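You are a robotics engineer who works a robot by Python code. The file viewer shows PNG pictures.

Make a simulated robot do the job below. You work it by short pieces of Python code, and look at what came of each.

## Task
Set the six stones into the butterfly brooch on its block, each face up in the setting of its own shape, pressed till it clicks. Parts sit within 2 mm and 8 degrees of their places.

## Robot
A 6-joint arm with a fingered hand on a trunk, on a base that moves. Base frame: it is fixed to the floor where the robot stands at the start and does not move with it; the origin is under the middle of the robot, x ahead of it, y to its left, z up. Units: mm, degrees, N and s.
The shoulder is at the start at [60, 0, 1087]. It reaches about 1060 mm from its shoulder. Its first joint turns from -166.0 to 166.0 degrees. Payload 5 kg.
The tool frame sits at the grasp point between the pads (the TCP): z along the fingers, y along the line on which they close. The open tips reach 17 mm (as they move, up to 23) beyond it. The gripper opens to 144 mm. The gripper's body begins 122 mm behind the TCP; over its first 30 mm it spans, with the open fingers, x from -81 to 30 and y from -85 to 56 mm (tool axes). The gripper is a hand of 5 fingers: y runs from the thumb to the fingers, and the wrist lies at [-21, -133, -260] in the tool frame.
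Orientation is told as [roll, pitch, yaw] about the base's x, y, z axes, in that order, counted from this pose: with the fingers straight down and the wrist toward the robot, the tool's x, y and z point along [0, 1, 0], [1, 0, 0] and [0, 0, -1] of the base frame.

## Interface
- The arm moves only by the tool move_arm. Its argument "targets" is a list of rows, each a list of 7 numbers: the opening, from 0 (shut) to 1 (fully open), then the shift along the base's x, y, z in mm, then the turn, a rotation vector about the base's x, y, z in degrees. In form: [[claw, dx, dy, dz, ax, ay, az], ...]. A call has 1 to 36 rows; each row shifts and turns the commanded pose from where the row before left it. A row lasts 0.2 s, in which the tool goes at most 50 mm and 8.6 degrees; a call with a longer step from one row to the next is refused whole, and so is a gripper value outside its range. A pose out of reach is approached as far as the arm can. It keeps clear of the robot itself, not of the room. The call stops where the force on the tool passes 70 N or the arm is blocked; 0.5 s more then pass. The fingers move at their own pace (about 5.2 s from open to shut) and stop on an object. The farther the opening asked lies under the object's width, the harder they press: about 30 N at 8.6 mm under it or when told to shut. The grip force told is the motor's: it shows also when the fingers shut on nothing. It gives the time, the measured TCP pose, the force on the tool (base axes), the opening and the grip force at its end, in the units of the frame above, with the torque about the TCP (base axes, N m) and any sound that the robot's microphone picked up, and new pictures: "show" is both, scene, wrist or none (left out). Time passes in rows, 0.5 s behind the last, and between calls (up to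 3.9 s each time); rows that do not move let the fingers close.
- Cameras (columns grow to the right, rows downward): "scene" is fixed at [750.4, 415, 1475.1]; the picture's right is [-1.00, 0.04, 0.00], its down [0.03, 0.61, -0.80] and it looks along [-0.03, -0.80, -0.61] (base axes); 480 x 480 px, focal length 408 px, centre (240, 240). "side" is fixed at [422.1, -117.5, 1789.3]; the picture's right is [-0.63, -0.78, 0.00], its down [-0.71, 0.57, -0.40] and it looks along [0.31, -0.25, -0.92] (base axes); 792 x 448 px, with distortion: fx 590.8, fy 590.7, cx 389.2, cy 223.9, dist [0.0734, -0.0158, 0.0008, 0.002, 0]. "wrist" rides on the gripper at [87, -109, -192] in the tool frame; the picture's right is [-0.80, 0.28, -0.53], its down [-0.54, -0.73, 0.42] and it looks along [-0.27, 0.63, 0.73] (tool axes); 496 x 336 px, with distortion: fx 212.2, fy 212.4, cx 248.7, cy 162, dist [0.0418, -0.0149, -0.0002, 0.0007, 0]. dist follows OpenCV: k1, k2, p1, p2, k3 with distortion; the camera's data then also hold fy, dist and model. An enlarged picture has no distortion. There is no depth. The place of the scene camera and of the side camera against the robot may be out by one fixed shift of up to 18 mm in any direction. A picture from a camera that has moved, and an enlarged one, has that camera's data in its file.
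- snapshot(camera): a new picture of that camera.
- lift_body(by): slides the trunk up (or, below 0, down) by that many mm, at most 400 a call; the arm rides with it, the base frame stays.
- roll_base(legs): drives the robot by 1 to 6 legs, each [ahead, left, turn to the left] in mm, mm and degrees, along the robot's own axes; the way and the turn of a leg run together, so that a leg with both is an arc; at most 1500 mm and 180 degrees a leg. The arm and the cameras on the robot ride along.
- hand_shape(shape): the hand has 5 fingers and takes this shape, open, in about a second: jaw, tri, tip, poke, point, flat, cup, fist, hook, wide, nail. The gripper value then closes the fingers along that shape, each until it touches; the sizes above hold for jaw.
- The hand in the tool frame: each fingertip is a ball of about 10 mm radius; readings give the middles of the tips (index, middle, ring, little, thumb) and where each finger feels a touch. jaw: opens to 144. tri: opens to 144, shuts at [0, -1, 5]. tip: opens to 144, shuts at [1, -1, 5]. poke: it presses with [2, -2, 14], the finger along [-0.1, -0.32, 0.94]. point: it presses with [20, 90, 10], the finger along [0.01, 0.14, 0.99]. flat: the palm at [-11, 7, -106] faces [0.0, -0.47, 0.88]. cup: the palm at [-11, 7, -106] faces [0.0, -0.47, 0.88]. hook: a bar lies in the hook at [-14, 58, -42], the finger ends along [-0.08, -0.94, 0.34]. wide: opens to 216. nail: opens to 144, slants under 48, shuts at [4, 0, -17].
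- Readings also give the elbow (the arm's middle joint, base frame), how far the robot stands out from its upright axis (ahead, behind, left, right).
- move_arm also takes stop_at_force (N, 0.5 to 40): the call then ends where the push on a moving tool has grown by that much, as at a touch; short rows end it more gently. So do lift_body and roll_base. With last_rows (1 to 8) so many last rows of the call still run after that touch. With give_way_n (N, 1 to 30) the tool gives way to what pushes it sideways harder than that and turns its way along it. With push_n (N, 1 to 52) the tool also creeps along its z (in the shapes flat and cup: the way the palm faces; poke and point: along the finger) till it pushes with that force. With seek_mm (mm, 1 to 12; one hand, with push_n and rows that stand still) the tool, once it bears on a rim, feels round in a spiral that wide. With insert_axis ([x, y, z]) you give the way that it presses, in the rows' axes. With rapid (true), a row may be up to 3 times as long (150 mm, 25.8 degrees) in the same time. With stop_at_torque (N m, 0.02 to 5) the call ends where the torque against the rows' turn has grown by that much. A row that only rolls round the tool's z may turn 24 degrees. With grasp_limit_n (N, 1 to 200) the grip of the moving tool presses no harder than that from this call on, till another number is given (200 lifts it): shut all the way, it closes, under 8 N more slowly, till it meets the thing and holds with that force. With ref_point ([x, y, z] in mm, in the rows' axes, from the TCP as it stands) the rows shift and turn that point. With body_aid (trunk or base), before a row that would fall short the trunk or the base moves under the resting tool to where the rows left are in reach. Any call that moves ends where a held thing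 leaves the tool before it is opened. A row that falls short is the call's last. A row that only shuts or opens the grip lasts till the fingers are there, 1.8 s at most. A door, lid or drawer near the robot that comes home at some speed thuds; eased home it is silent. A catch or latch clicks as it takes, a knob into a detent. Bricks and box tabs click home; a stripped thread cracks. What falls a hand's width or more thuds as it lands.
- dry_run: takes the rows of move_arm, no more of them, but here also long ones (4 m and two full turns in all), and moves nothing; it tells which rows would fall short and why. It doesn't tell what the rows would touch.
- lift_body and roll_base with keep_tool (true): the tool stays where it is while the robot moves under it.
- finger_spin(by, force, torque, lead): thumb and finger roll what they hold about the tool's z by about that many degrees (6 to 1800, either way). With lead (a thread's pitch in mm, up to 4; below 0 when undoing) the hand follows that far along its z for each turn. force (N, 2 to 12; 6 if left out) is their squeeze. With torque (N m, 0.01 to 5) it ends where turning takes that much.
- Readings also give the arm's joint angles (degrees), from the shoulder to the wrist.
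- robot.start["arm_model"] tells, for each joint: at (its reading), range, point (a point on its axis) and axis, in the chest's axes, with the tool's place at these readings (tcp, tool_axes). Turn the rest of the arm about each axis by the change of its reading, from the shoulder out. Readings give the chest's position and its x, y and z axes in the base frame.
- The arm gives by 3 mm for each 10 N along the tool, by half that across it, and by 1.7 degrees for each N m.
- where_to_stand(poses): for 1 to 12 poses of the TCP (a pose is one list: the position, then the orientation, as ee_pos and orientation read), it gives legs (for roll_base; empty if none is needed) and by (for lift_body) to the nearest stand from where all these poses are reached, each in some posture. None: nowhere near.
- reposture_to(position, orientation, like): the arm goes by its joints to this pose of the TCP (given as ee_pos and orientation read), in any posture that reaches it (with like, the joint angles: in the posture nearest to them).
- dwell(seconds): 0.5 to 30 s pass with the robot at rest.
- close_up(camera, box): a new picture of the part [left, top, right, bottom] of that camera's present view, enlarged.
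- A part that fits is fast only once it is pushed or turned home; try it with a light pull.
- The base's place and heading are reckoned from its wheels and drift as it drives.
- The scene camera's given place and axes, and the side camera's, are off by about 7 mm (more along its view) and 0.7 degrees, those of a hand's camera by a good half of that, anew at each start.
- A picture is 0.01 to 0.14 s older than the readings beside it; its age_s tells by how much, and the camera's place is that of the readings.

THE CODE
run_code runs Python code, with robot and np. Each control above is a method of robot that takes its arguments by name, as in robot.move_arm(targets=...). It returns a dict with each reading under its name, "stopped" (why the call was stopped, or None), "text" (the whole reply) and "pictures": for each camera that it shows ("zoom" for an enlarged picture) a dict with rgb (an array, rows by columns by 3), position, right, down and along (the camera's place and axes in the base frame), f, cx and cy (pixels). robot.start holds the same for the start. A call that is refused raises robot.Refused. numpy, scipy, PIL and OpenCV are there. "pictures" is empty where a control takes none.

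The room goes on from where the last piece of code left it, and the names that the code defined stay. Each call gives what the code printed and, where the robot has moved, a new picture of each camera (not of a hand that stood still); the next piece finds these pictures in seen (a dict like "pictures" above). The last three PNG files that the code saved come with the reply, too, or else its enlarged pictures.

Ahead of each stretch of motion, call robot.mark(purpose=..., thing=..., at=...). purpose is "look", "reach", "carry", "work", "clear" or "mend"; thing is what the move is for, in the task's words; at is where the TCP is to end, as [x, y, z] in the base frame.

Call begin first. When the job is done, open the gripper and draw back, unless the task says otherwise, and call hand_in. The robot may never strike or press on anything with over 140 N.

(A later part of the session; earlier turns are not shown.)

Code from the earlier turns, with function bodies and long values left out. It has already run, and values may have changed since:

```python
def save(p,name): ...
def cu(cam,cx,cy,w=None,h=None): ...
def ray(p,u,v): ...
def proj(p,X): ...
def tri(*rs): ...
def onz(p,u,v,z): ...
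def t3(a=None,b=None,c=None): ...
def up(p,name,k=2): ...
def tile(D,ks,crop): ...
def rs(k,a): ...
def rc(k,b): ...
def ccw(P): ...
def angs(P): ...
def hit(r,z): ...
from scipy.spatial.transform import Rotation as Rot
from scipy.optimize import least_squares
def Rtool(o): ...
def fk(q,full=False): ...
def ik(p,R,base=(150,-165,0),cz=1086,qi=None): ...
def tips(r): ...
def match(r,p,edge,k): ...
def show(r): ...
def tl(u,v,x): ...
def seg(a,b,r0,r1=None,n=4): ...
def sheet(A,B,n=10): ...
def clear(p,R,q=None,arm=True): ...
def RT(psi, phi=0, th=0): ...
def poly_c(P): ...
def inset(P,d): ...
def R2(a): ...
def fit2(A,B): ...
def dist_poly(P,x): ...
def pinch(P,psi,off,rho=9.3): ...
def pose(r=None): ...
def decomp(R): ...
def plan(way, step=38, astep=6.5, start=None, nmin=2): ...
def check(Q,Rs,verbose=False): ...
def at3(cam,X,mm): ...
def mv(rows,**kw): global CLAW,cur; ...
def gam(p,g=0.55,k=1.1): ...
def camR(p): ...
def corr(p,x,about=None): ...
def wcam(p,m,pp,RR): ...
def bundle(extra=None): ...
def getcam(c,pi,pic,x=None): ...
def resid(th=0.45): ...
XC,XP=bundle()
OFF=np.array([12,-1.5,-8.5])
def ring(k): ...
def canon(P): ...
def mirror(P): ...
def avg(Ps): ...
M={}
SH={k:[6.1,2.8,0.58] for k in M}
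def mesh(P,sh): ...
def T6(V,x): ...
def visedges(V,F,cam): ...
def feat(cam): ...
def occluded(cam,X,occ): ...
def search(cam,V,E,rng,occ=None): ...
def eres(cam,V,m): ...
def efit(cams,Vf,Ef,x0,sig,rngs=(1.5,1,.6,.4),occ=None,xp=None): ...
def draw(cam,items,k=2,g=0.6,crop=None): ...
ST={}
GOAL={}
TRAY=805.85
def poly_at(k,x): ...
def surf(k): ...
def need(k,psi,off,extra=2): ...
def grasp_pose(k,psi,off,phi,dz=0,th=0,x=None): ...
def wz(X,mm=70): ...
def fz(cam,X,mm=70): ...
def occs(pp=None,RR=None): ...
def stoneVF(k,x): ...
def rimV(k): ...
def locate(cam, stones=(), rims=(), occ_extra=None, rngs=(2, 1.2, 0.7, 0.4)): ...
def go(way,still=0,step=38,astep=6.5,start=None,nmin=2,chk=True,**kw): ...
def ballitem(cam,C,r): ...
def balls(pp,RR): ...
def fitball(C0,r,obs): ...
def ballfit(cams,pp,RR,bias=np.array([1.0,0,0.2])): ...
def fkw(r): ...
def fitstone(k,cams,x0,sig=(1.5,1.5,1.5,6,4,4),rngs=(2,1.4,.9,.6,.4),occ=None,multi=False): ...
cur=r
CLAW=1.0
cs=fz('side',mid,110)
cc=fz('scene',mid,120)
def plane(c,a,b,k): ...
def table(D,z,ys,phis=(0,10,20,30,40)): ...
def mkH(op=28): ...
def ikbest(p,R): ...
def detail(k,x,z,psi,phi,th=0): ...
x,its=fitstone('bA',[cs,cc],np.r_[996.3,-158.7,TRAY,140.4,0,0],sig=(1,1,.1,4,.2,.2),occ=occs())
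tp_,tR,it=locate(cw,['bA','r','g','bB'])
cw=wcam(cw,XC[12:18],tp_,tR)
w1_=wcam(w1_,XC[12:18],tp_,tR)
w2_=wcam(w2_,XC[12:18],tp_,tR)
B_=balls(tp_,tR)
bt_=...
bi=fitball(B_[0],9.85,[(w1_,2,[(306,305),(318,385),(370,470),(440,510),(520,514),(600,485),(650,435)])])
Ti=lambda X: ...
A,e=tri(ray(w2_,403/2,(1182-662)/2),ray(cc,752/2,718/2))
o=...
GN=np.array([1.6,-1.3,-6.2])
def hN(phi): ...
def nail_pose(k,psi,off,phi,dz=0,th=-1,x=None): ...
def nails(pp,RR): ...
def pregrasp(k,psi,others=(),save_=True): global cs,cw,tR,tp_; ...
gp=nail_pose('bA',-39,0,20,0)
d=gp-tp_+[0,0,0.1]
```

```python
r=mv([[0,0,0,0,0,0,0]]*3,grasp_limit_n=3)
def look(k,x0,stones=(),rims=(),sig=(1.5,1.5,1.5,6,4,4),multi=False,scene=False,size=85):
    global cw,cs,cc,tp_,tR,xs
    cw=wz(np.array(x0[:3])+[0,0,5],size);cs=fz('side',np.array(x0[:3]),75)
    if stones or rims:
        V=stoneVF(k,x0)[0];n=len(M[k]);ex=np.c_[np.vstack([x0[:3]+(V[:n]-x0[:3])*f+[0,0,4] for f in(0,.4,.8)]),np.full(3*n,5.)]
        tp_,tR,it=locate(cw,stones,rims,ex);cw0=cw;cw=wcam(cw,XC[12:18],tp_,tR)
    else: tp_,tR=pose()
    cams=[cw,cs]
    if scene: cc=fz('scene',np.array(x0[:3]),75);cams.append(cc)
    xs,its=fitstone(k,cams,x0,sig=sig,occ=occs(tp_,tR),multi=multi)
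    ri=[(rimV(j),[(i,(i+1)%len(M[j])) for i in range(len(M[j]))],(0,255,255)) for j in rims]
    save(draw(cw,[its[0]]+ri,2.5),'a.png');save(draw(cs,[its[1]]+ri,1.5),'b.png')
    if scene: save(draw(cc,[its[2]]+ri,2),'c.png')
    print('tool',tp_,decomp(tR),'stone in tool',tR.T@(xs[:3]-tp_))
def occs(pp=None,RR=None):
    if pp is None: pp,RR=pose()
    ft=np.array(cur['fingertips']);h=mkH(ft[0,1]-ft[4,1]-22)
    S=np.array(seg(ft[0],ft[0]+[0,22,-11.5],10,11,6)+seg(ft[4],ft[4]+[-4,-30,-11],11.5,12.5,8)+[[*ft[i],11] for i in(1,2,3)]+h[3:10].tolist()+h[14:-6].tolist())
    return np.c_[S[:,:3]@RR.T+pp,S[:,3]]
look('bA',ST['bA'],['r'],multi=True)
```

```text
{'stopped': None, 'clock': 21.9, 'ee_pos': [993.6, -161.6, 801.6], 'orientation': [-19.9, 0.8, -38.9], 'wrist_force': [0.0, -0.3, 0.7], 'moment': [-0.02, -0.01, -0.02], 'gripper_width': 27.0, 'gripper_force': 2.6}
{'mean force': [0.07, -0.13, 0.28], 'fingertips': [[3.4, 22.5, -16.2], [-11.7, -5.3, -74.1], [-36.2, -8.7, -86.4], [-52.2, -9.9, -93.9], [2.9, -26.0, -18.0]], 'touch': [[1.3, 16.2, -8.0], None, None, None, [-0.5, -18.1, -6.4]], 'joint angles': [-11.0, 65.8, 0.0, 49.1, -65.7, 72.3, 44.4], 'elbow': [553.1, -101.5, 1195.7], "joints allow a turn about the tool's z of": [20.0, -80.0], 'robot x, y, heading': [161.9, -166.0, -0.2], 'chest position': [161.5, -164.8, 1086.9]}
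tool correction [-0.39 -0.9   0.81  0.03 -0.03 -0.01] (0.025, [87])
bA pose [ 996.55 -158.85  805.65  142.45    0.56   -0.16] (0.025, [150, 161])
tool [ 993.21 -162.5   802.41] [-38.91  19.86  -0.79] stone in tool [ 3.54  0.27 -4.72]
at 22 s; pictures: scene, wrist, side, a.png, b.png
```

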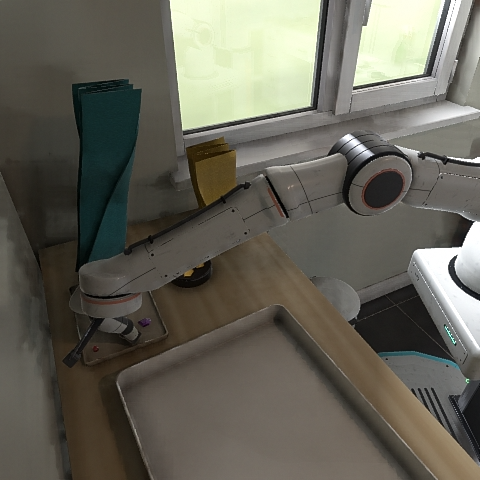

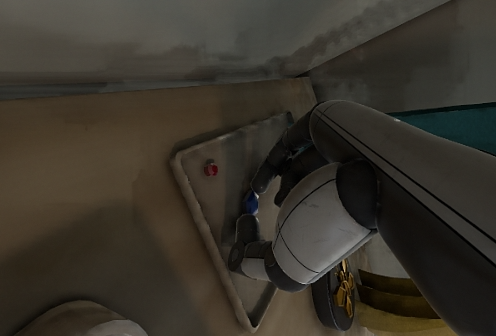

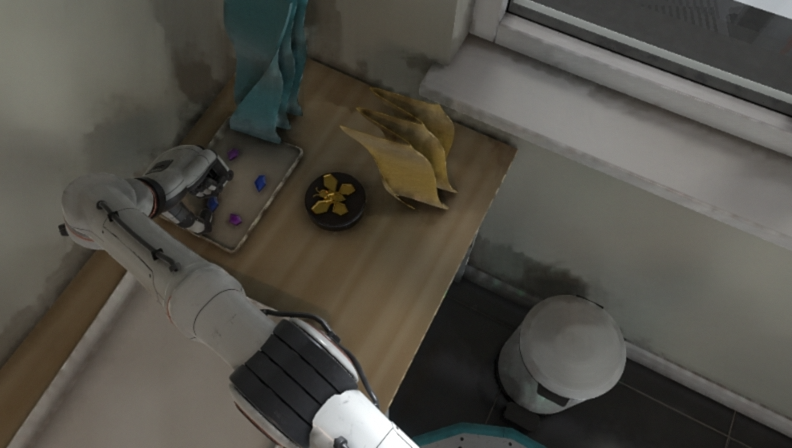

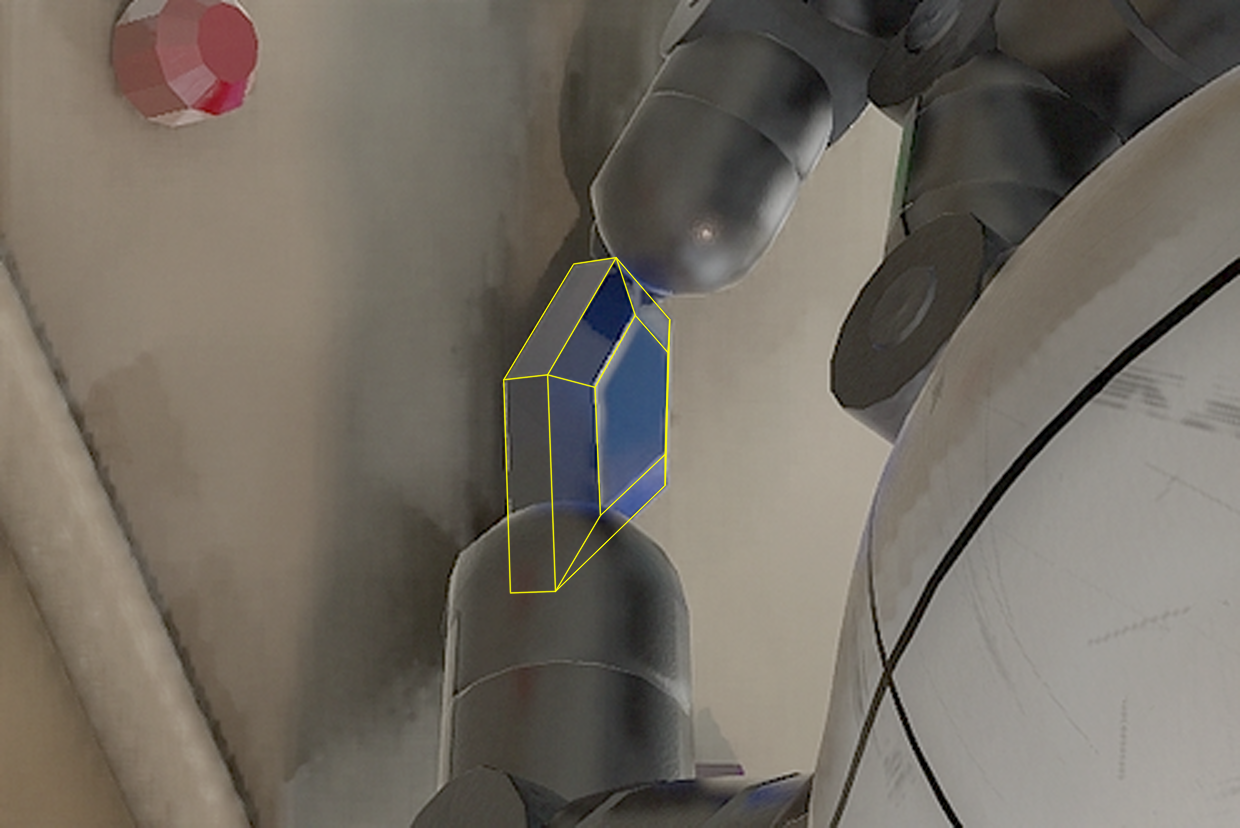

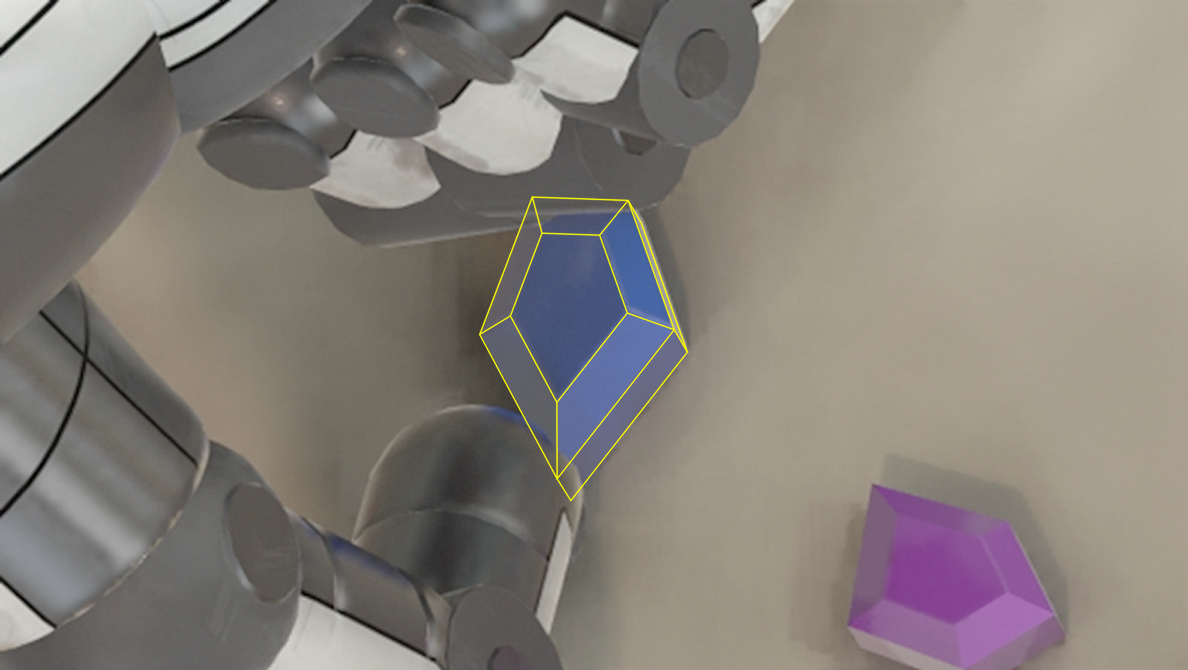

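```python
def Rst(x): return (Rot.from_rotvec(np.radians([x[4],x[5],0]))*Rot.from_euler('z',x[3],degrees=True)).as_matrix()
def x6(p,R):
    z=R[:,2];ax=np.cross([0,0,1.],z);s_=np.linalg.norm(ax);rv=ax/max(s_,1e-9)*np.arctan2(s_,z[2])
    Rz=Rot.from_rotvec(rv).as_matrix().T@R
    return np.r_[p,np.degrees(np.arctan2(Rz[1,0],Rz[0,0])),np.degrees(rv[:2])]
def sethold():
    global HOLD,DP
    HOLD=(tR.T@(xs[:3]-tp_),tR.T@Rst(xs));DP=tp_-pose()[0]
def predicted():
    pp,RR=pose();return x6(pp+DP+RR@HOLD[0],RR@HOLD[1])
sethold()
robot.mark(purpose='carry',thing='blue wing stone',at=[883,-352,830])
r=mv([[0,0,0,4,0,0,0],[0,-1,-1,6,0,0,0]])
print(predicted());look('bA',predicted(),['r'],multi=True)
```

```text
{'stopped': None, 'clock': 22.8, 'ee_pos': [993.0, -161.9, 813.5], 'orientation': [-19.9, 0.8, -38.9], 'wrist_force': [0.2, -0.7, -0.7], 'moment': [-0.03, 0.0, -0.01], 'gripper_width': 26.2, 'gripper_force': 2.7}
{'fingertips': [[3.4, 22.5, -16.2], [-11.7, -5.3, -74.1], [-36.2, -8.7, -86.4], [-52.2, -9.9, -93.9], [2.9, -26.0, -18.0]], 'touch': [[-1.3, 16.1, -7.4], None, None, None, [-0.1, -17.9, -7.4]], 'joint angles': [-11.0, 64.9, 0.0, 49.4, -65.6, 72.8, 43.8], 'elbow': [550.7, -102.3, 1202.2], "joints allow a turn about the tool's z of": [20.0, -80.0], 'robot x, y, heading': [161.9, -166.0, -0.2], 'chest position': [161.5, -164.8, 1086.9]}
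[ 995.95 -159.15  817.54  142.46    0.54   -0.13]
tool correction [-0.3   0.11 -0.26 -0.01  0.01  0.02] (0.026, [108])
bA pose [ 995.87 -160.47  814.76  141.78   -1.16    4.36] (0.028, [149, 178])
tool [ 992.7  -161.79  813.24] [-38.88  19.92  -0.8 ] stone in tool [ 2.31  1.61 -2.48]
at 23 s; pictures: scene, wrist, side, a.png, b.png
```

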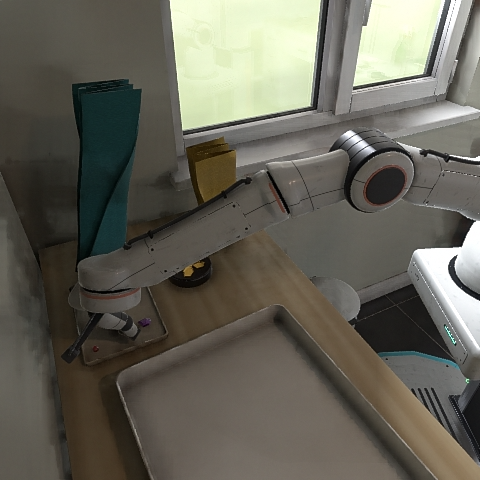

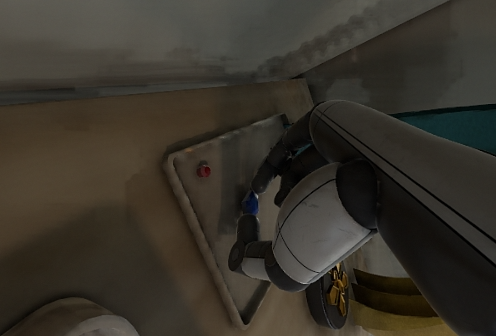

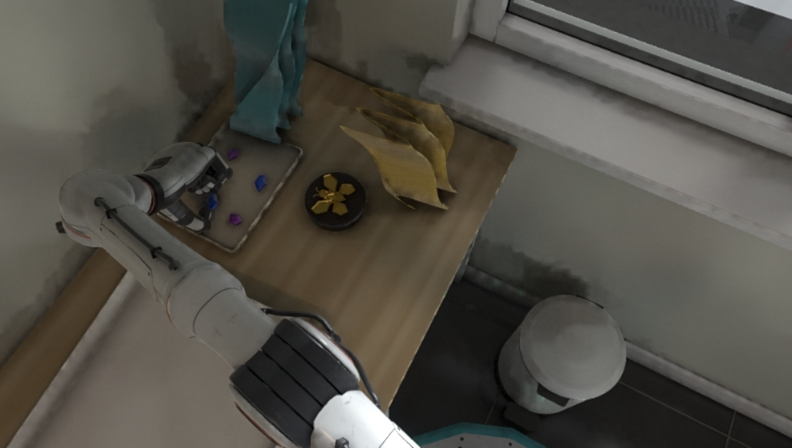

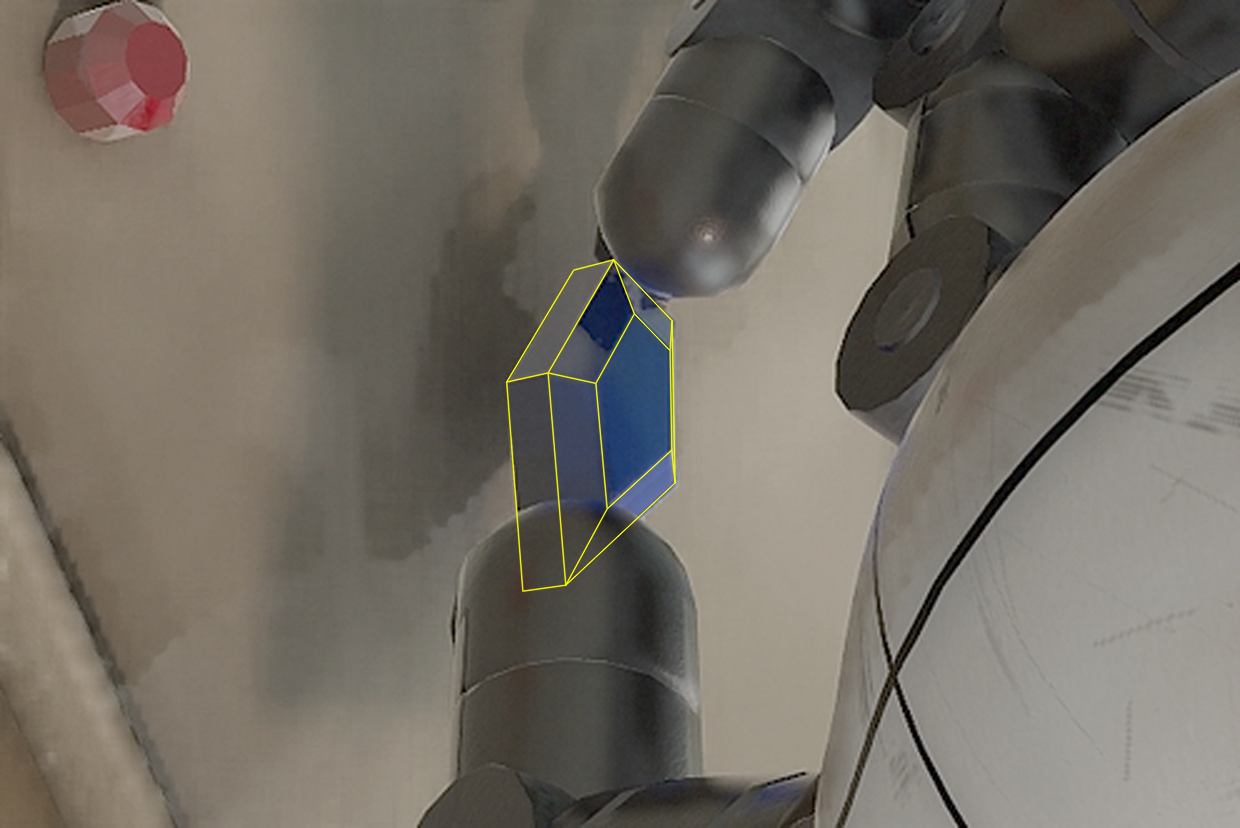

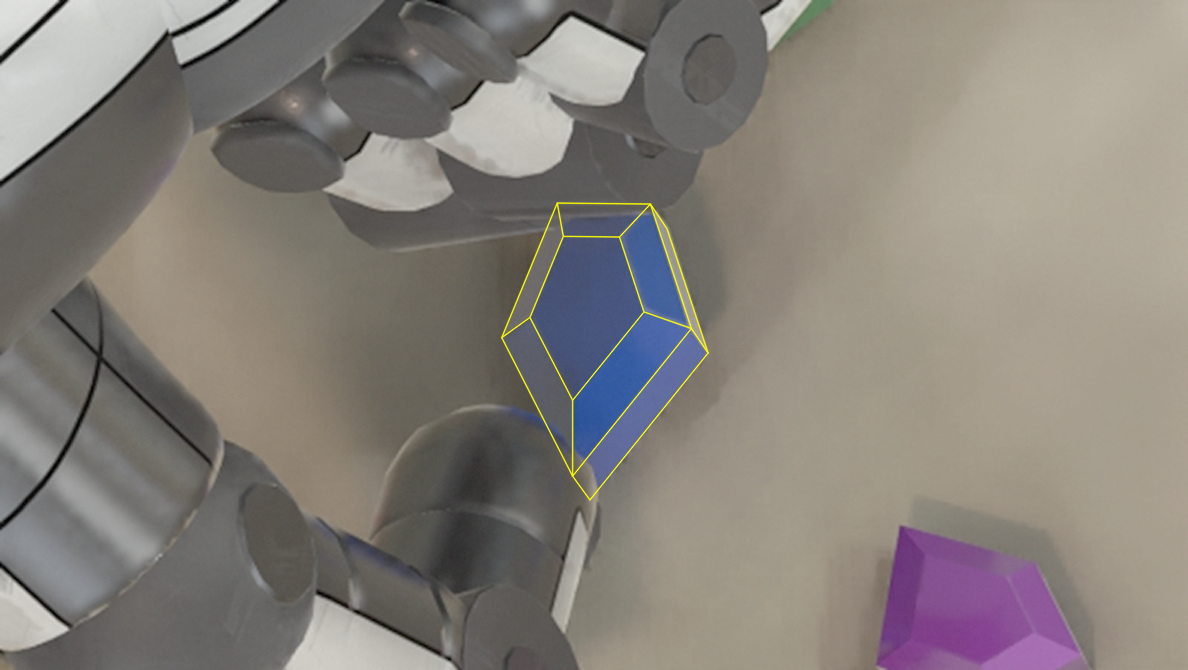

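```python
def tool_for(xg,level=1.0):
    # tool pose that brings the held stone (now at xs) to xg
    xg=np.array(xg[:6],float);xg[4:6]=(1-level)*xs[4:6]
    D=Rst(xg)@Rst(xs).T
    return xg[:3]+D@(tp_-xs[:3]),D@tR
sethold()
p1,R1_=tool_for(GOAL['bA'][:6]+[0,0,7,0,0,0]);a1=decomp(R1_);print(p1,a1)
a0=decomp(tR)
way=[[*(tp_*.62+p1*.38+[-8,8,10]),*(a0*.55+a1*.45),0],[*p1,*a1,0]]
rows,Q,Rs=plan(way,step=28,start=(tp_,tR));check(Q,Rs,True)
```

```text
[ 882.15 -349.8   838.61] [-18.32  16.28   1.87]
[ 993. -162.  813.] {'y': 246, 't': 76, 'w': 24, 'b': 66, 'e': 0} [-11.  64.   0.  50. -66.  73.  43.]
[ 986. -169.  817.] {'y': 237, 't': 72, 'w': 38, 'b': 70, 'e': 0} [-10.  61.   0.  55. -65.  70.  45.]
[ 976. -180.  821.] {'y': 221, 't': 66, 'w': 58, 'b': 77, 'e': 0} [-10.  57.   0.  62. -65.  65.  47.]
[ 964. -195.  827.] {'y': 201, 't': 60, 'w': 83, 'b': 86, 'e': 0} [ -8.  53.   0.  69. -66.  60.  50.]
[ 951. -212.  831.] {'y': 178, 't': 53, 'w': 110, 'b': 96, 'e': 0} [ -7.  49.   0.  76. -66.  54.  52.]
[ 939. -232.  833.] {'y': 153, 't': 45, 'w': 134, 'b': 108, 'e': 0} [ -5.  45.   0.  82. -67.  49.  54.]
[ 926. -254.  835.] {'y': 127, 't': 37, 'w': 156, 'b': 121, 'e': 0} [ -2.  42.   0.  87. -69.  43.  55.]
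[ 914. -276.  837.] {'y': 101, 't': 27, 'w': 177, 'b': 132, 'e': 0} [  0.  39.   0.  91. -70.  38.  57.]
[ 903. -299.  838.] {'y': 75, 't': 17, 'w': 197, 'b': 136, 'e': 0} [  3.  37.   0.  95. -72.  33.  58.]
[ 894. -319.  838.] {'y': 52, 't': 18, 'w': 215, 'b': 141, 'e': 0} [  6.  36.   0.  98. -73.  29.  58.]
[ 887. -337.  839.] {'y': 33, 't': 27, 'w': 228, 'b': 145, 'e': 0} [  8.  35.   0.  99. -74.  25.  59.]
[ 882. -350.  839.] {'y': 20, 't': 34, 'w': 238, 'b': 149, 'e': 0} [  9.  34.   0. 100. -74.  23.  59.]
{'y': 19.9, 't': 17.3, 'w': 23.6, 'b': 65.9, 'e': 0.0} 11 rows
at 23 s; pictures: none, as the robot has not moved
```

```python
p1,R1_=tool_for(GOAL['bA'][:6]+[0,0,7,0,0,0],0.6);a1=decomp(R1_)
way=[[922,-222,835,*(a0*.5+a1*.5),0],[*p1,*a1,0]]
r=go(way,step=26,start=(tp_,tR))
print(predicted());look('bA',predicted(),rims=['bB','r','g','bA'],multi=True,size=110)
```

```text
{'y': 22.1, 't': 25.1, 'w': 23.6, 'b': 65.9, 'e': 0.0} 11 rows
{'stopped': 'stopped in row 11: the held thing left the tool; the commanded pose is now the measured one', 'clock': 25.8, 'ee_pos': [881.6, -350.0, 838.5], 'orientation': [-17.2, -0.4, -18.5], 'wrist_force': [0.0, 0.6, -0.3], 'moment': [0.0, 0.0, -0.02], 'gripper_width': 21.0, 'gripper_force': 0.0}
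{'fingertips': [[4.8, 20.1, -15.7], [-11.9, -6.2, -69.3], [-36.9, -10.1, -81.2], [-52.1, -11.5, -89.0], [3.6, -22.8, -18.5]], 'joint angles': [9.1, 35.5, 0.0, 98.9, -71.9, 24.5, 55.1], 'elbow': [453.1, -204.3, 1350.4], "joints allow a turn about the tool's z of": [110.0, 0.0], 'robot x, y, heading': [161.9, -166.0, -0.2], 'chest position': [160.3, -165.5, 1086.1], 'stopped in row 11': 'the held thing left the tool; the commanded pose is now the measured one'}
[ 883.75 -347.61  839.94  162.17   -0.4     1.68]
tool correction [ 0.04 -0.18  0.6  -0.02 -0.09 -0.02] (0.044, [235])
bA pose [ 883.22 -347.3   838.74  171.38   11.29    2.15] (0.058, [68, 0])
tool [ 881.64 -350.18  839.1 ] [-18.52  17.19   0.49] stone in tool [ 3.2   0.58 -0.62]
at 26 s; pictures: scene, wrist, side, a.png, b.png
```

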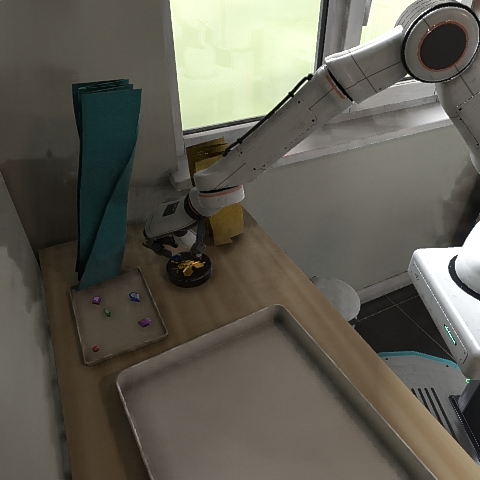

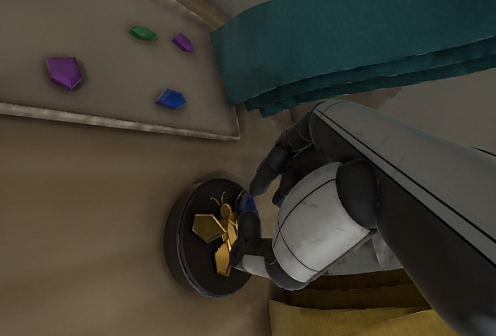

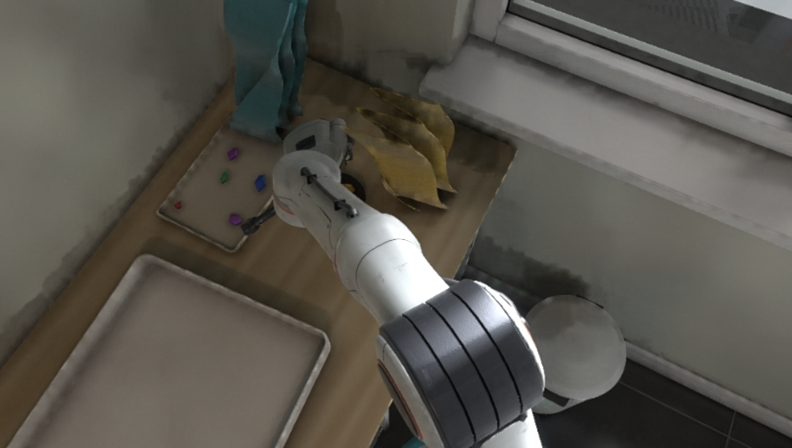

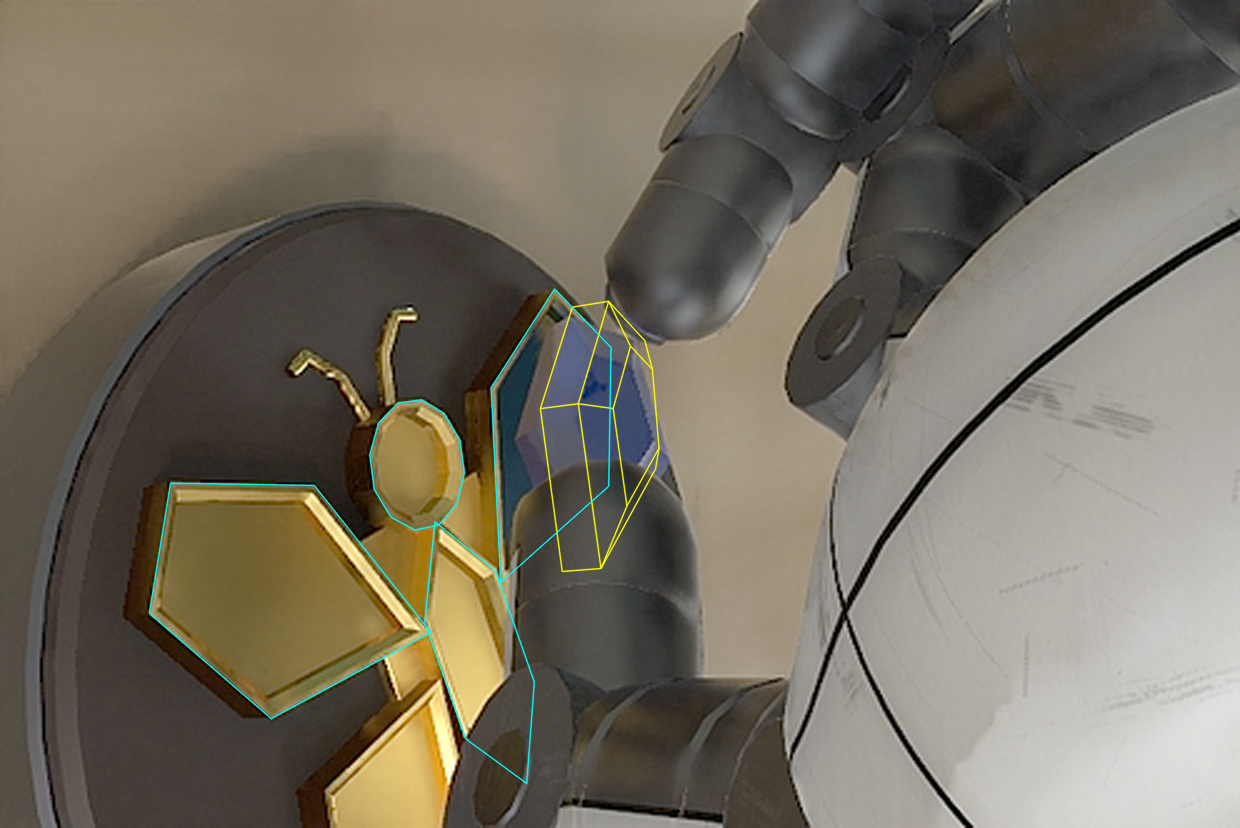

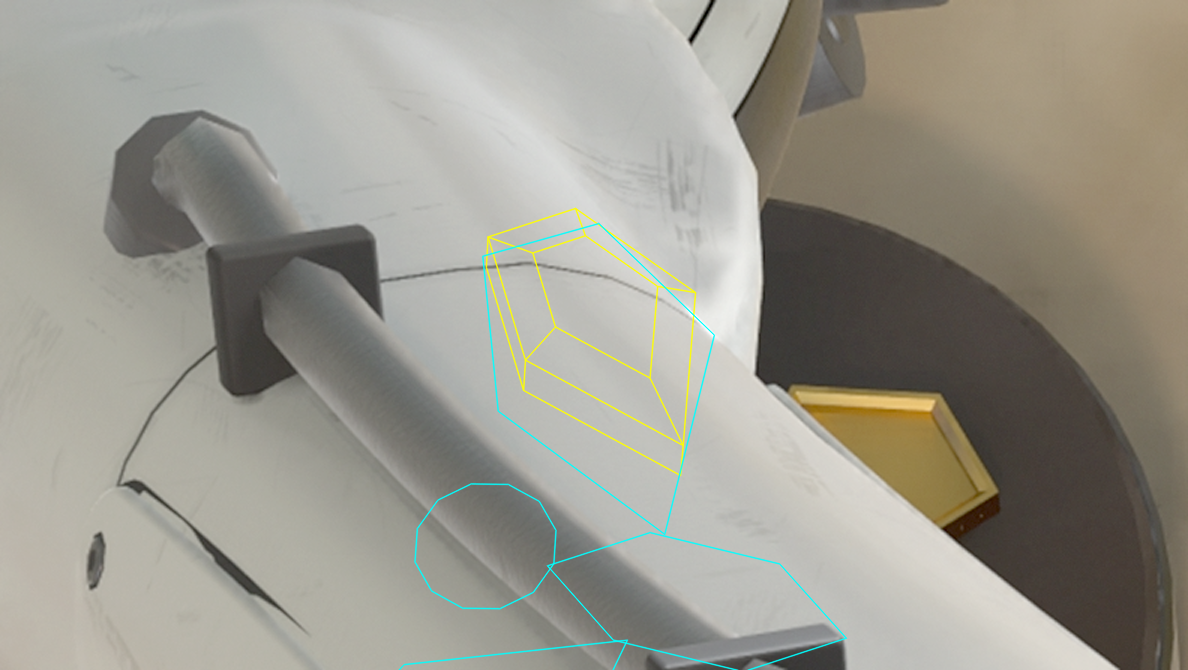

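```python
cc=fz('scene',GOAL['bA'][:3]+[-8,0,0],80);cw=wcam(wz(GOAL['bA'][:3]+[0,-3,4],50),XC[12:18],tp_,tR)
up(gam(cc),'a.png',2.5);up(gam(cw),'b.png',2.5)
c2=fz('side',np.array([840,-370,930.]),220);up(gam(c2),'c.png',1.5)
```

```text
at 26 s; pictures: a.png, b.png, c.png
```

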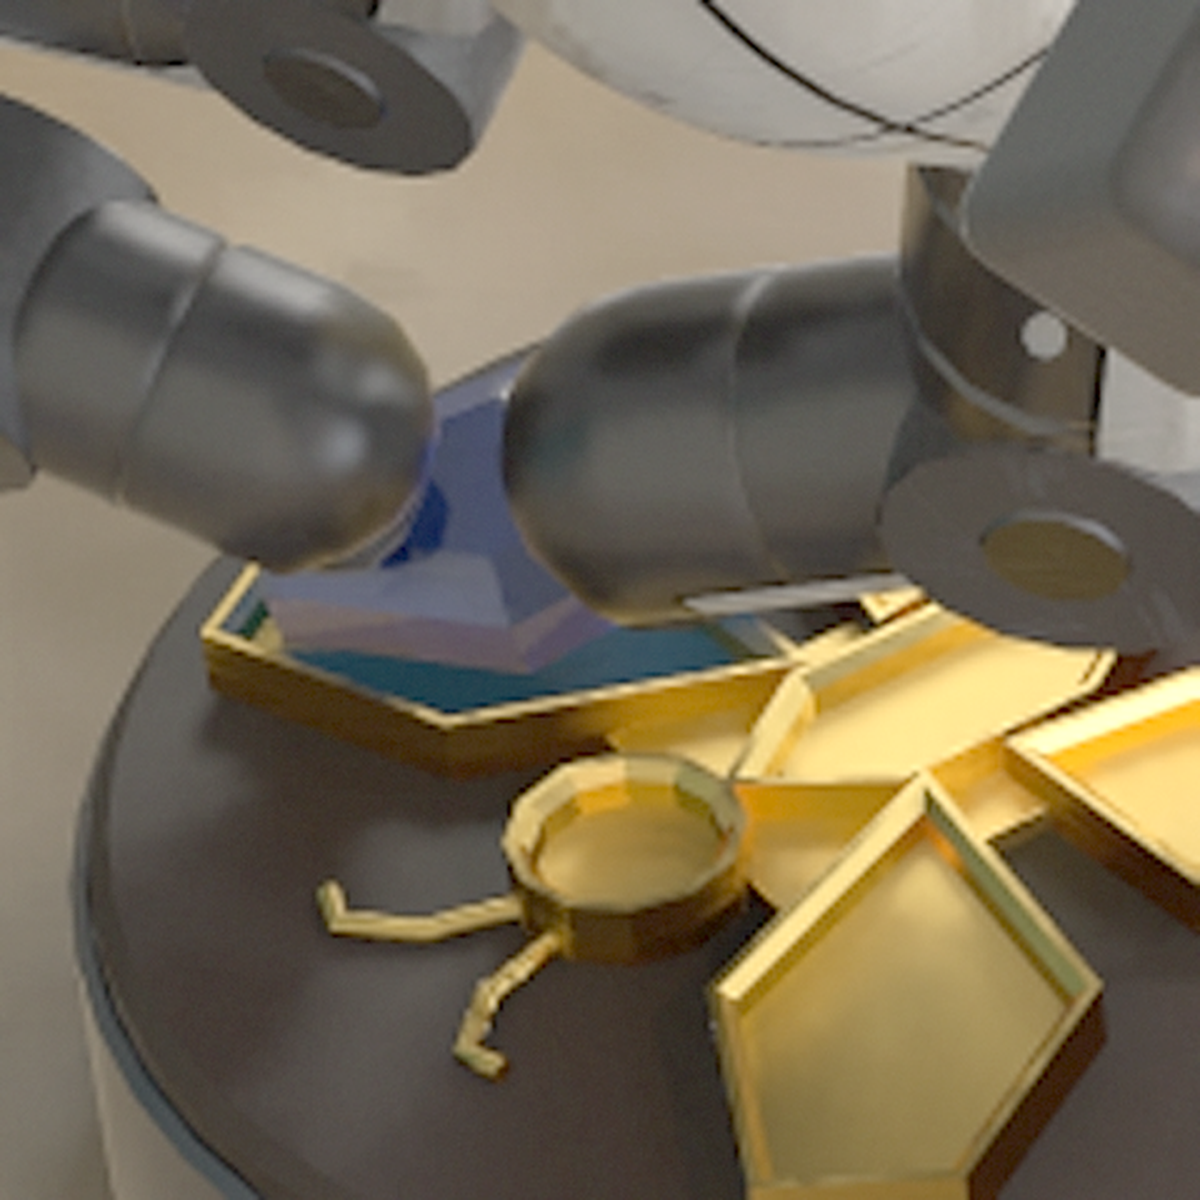

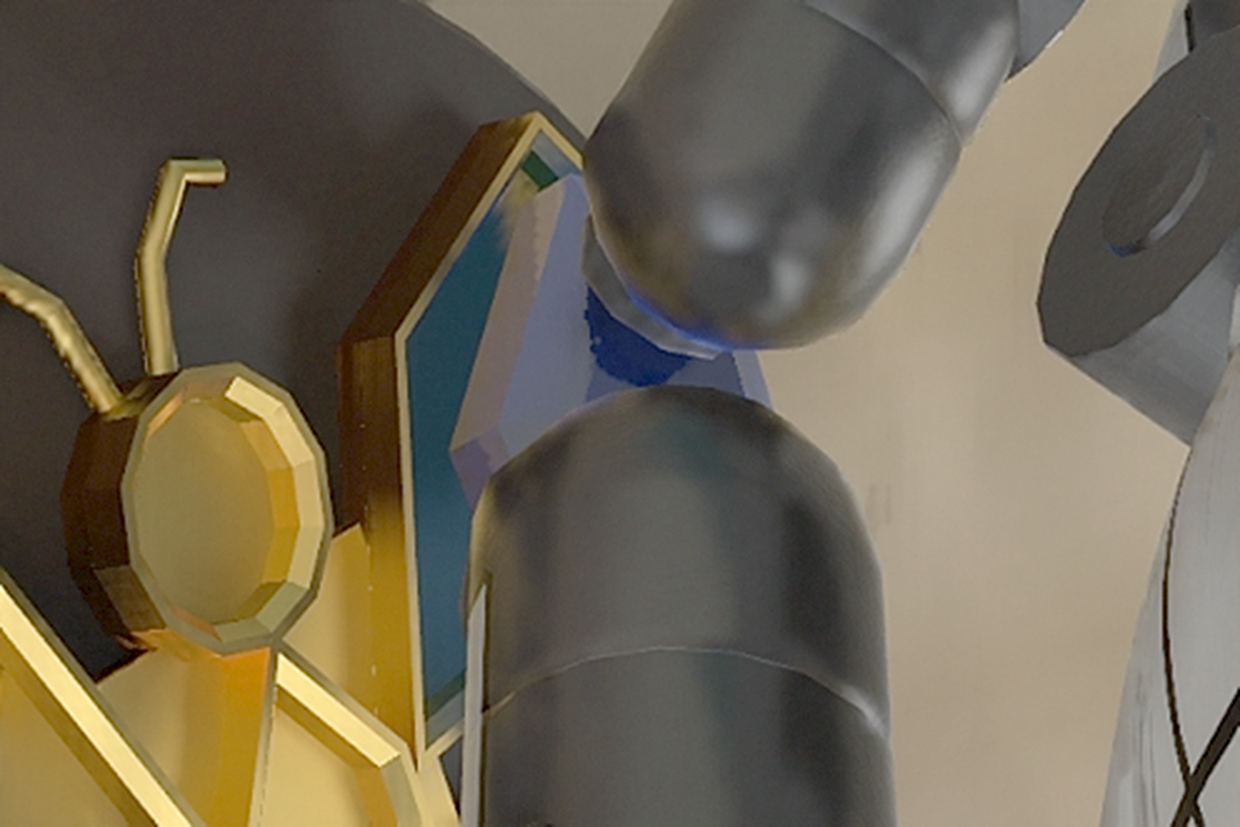

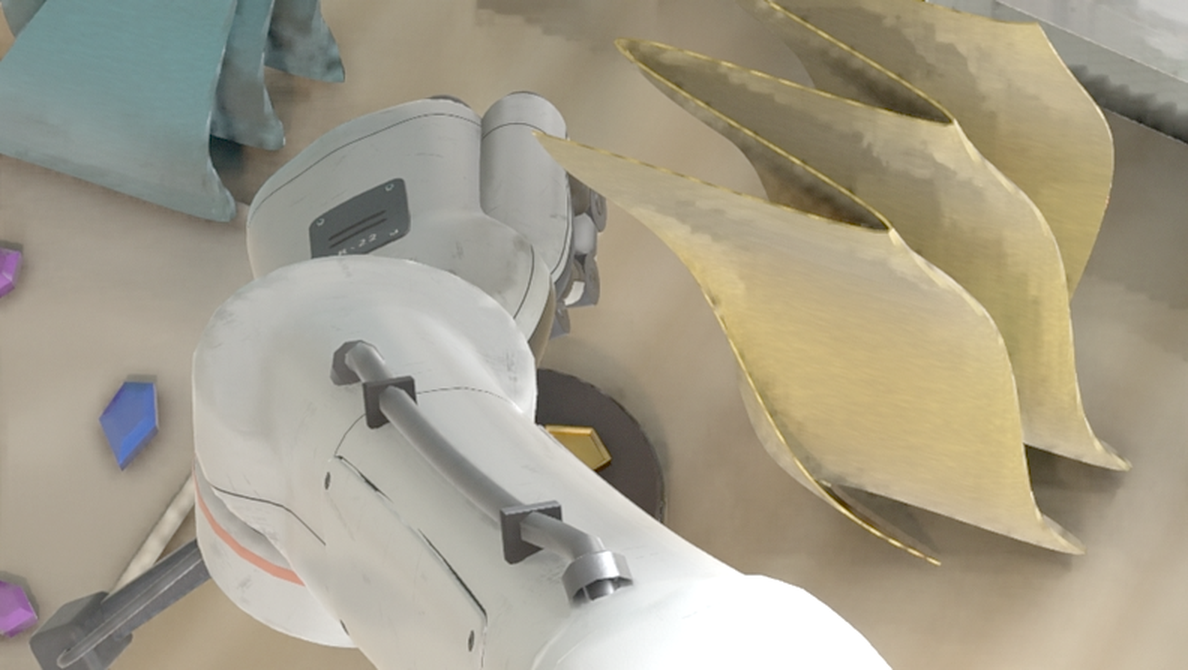

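```python
V0,F0=mesh(M['bA'],SH['bA'])
def pnp(k,obs,x0):
    V0,_=mesh(M[k],SH[k])
    rs_=[(ray(c,(u+.5)/s_-.5,(v+.5)/s_-.5),i) for c,s_,L in obs for i,u,v in L]
    f=lambda x:np.concatenate([np.cross(T6(V0,x)[i]-o,d) for (o,d),i in rs_])
    so=least_squares(f,np.array(x0,float),loss='soft_l1',f_scale=.3);return so.x,so.fun.std()
x,e=pnp('bA',[(cc,2.5,[(4,524,670),(9,510,625),(14,490,556),(3,285,648),(8,268,600),(11,500,395)]),(cw,2.5,[(4,450,455),(9,497,428),(8,566,176)])],GOAL['bA'][:6]);print(x,e)
x,its=fitstone('bA',[cw,cc],x,sig=(.5,.5,.5,2,2,2),rngs=(.7,.5,.4),occ=None)
ri=[(rimV(j),[(i,(i+1)%len(M[j])) for i in range(len(M[j]))],(0,255,255)) for j in('bA','bB','r')]
save(draw(cc,[its[1]]+ri,2.5),'a.png');save(draw(cw,[its[0]]+ri,2.5),'b.png')
print(T6(V0,x)[:5]);print(T6(V0,GOAL['bA'][:6])[:5])
```

```text
[ 883.28 -353.71  832.8   178.62  -14.77    6.97] 0.14913704476907141
bA pose [ 883.64 -354.13  832.87  179.34  -18.46    3.25] (0.044, [98, 111])
[[ 863.72 -353.85  833.94]
 [ 881.66 -364.8   836.55]
 [ 897.81 -358.86  833.61]
 [ 898.48 -348.74  830.19]
 [ 881.58 -344.47  829.76]]
[[ 865.49 -341.6   833.4 ]
 [ 879.26 -357.7   833.4 ]
 [ 896.66 -356.3   833.4 ]
 [ 900.51 -346.31  833.4 ]
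 [ 885.63 -337.23  833.4 ]]
at 26 s; pictures: a.png, b.png
```

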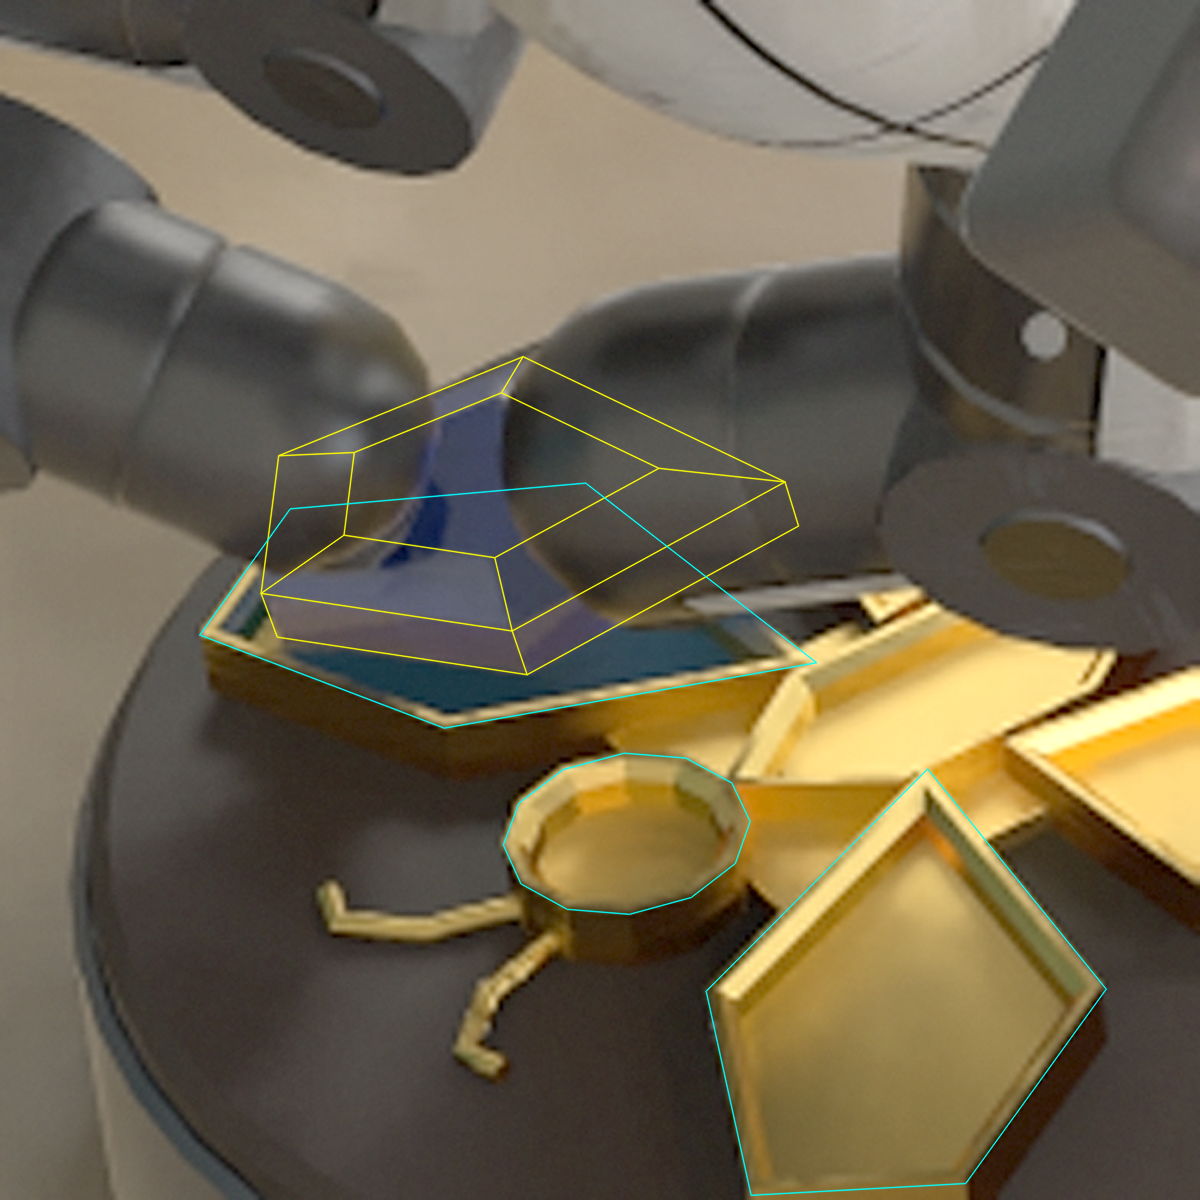

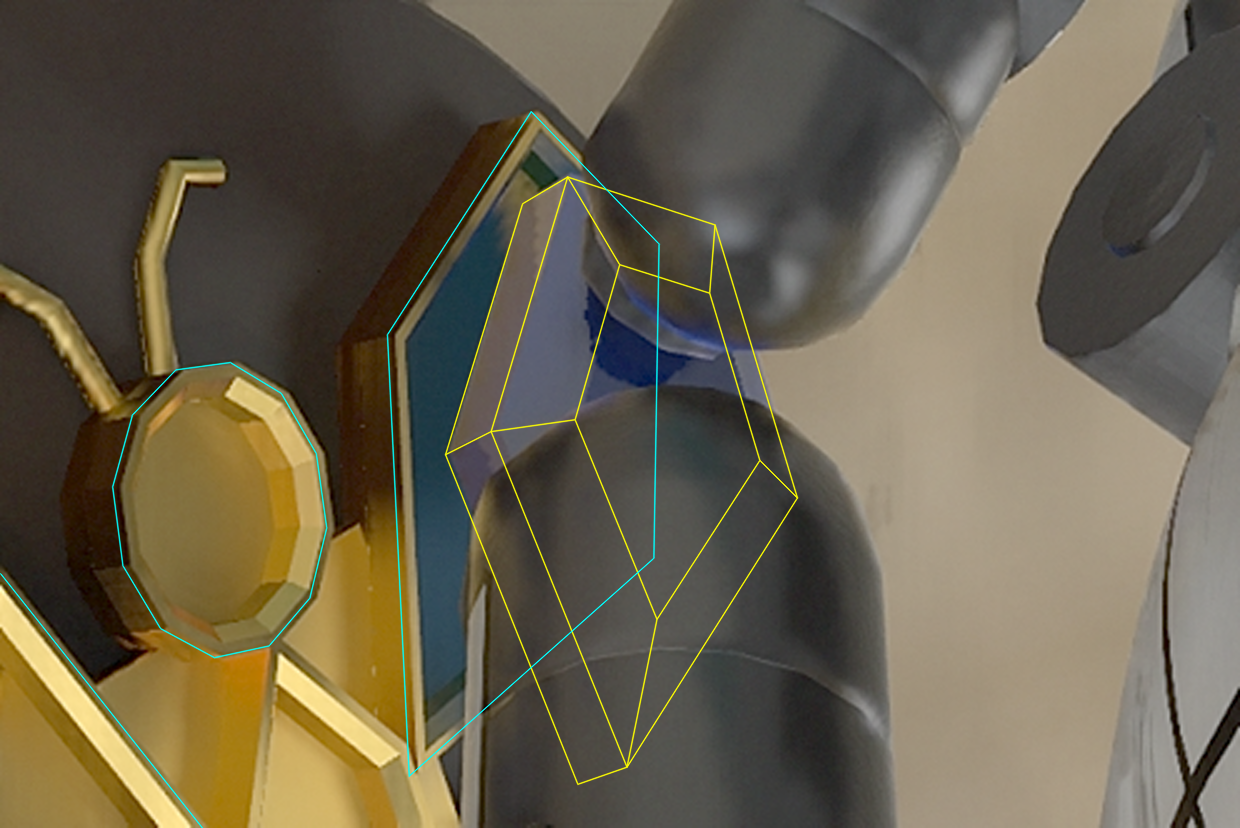

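```python
XB=x.copy();NI=np.array([1.4,23.5,-6.9])
H=mkH(40)
for psi in(-60,-70,-80):
    for phi in(15,20):
        R=RT(psi,phi,0);p=np.array([877,-367,837.5])-R@NI
        print(psi,phi,p,{a:round(float(v)) for a,v in clear(p-OFF,R,np.array(cur['joint angles']))[0].items()})
R=RT(-70,17,0);p=np.array([876.5,-367,846])-R@NI
way=[[*(tp_+[-1,2,9]),-28,17,0.3,0.12],[*p,-70,17,0,0.3]]
rows,Q,Rs=plan(way,start=(tp_,tR),astep=7.5);check(Q,Rs,True);print(np.array(rows)[:,[0,3]].T)
```

```text
-60 15 [ 862.53 -348.22  831.2 ] {'y': 17, 't': 50, 'w': 177, 'b': 171, 'e': 0}
-60 20 [ 862.07 -348.49  831.49] {'y': 27, 't': 42, 'w': 163, 'b': 167, 'e': 0}
-70 15 [ 866.01 -345.99  831.2 ] {'y': 18, 't': 49, 'w': 152, 'b': 172, 'e': 0}
-70 20 [ 865.51 -346.17  831.49] {'y': 27, 't': 40, 'w': 138, 'b': 172, 'e': 0}
-80 15 [ 869.83 -344.4   831.2 ] {'y': 21, 't': 44, 'w': 132, 'b': 176, 'e': 0}
-80 20 [ 869.3  -344.5   831.49] {'y': 26, 't': 35, 'w': 118, 'b': 176, 'e': 0}
[ 882. -350.  839.] {'y': 22, 't': 31, 'w': 234, 'b': 150, 'e': 0} [  9.  35.   0.  99. -70.  25.  53.]
[ 882. -350.  842.] {'y': 22, 't': 30, 'w': 235, 'b': 153, 'e': 0} [  9.  35.   0.  98. -70.  27.  53.]
[ 881. -349.  846.] {'y': 23, 't': 29, 'w': 236, 'b': 158, 'e': 0} [  8.  35.   0.  97. -69.  31.  53.]
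[ 881. -348.  848.] {'y': 25, 't': 28, 'w': 236, 'b': 161, 'e': 0} [  7.  35.   0.  96. -69.  35.  55.]
[ 880. -348.  848.] {'y': 28, 't': 26, 'w': 228, 'b': 163, 'e': 0} [  6.  37.   0.  94. -69.  41.  56.]
[ 878. -347.  848.] {'y': 29, 't': 26, 'w': 210, 'b': 167, 'e': 0} [  5.  38.   0.  91. -68.  47.  58.]
[ 875. -347.  847.] {'y': 29, 't': 28, 'w': 192, 'b': 172, 'e': 0} [  4.  40.   0.  88. -68.  54.  59.]
[ 873. -346.  846.] {'y': 27, 't': 32, 'w': 176, 'b': 175, 'e': 0} [  4.  42.   0.  85. -68.  60.  61.]
[ 870. -346.  844.] {'y': 25, 't': 37, 'w': 163, 'b': 173, 'e': 0} [  3.  44.   0.  81. -67.  66.  62.]
[ 867. -346.  842.] {'y': 21, 't': 42, 'w': 153, 'b': 173, 'e': 0} [  3.  46.   0.  78. -67.  72.  63.]
[ 865. -346.  840.] {'y': 19, 't': 44, 'w': 147, 'b': 172, 'e': 0} [  3.  48.   0.  76. -67.  75.  64.]
{'y': 19.0, 't': 26.2, 'w': 147.0, 'b': 150.1, 'e': 0.0} 10 rows
[[ 0.03  0.08  0.12  0.16  0.2   0.24  0.27  0.28  0.3   0.3 ]
 [ 3.01  3.93  2.06 -0.04 -0.28 -0.75 -1.35 -1.9  -2.13 -1.84]]
at 26 s; pictures: none, as the robot has not moved
```

```python
robot.mark(purpose='mend',thing='blue wing stone',at=[863,-335,831.5])
R=RT(-70,19,0);p=np.array([876.5,-368,846])-R@NI
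way=[[*(tp_+[-1,2,9]),-28,17.5,0.3,0.10],[*p,-70,19,0,0.3]]
r=go(way,start=(tp_,tR),astep=7.5)
look('bA',XB,rims=['bB','r','pB','g'],multi=True,size=100)
```

```text
{'y': 21.5, 't': 25.2, 'w': 141.8, 'b': 150.1, 'e': 0.0} 10 rows
{'stopped': None, 'clock': 28.9, 'ee_pos': [865.6, -346.8, 838.5], 'orientation': [-19.0, 0.2, -69.7], 'wrist_force': [-0.4, -0.4, -0.2], 'moment': [-0.02, -0.03, -0.01], 'gripper_width': 40.6, 'gripper_force': 0.1}
{'fingertips': [[2.8, 32.5, -16.4], [-11.6, -5.3, -66.7], [-36.6, -9.8, -78.9], [-51.7, -11.9, -86.8], [1.8, -33.0, -17.6]], 'joint angles': [3.0, 49.6, 0.0, 73.6, -67.7, 77.3, 61.6], 'elbow': [514.7, -181.3, 1285.4], "joints allow a turn about the tool's z of": [40.0, -140.0], 'robot x, y, heading': [161.9, -166.0, -0.2], 'chest position': [160.6, -165.4, 1086.1]}
tool correction [-0.96  0.19  1.04 -0.05  0.03  0.08] (0.057, [86])
bA pose [ 883.18 -352.54  833.79  178.23  -16.35    5.73] (0.023, [229, 126])
tool [ 864.64 -346.61  839.54] [-69.62  19.04  -0.16] stone in tool [16.34 12.04  0.4 ]
at 29 s; pictures: scene, wrist, side, a.png, b.png
```

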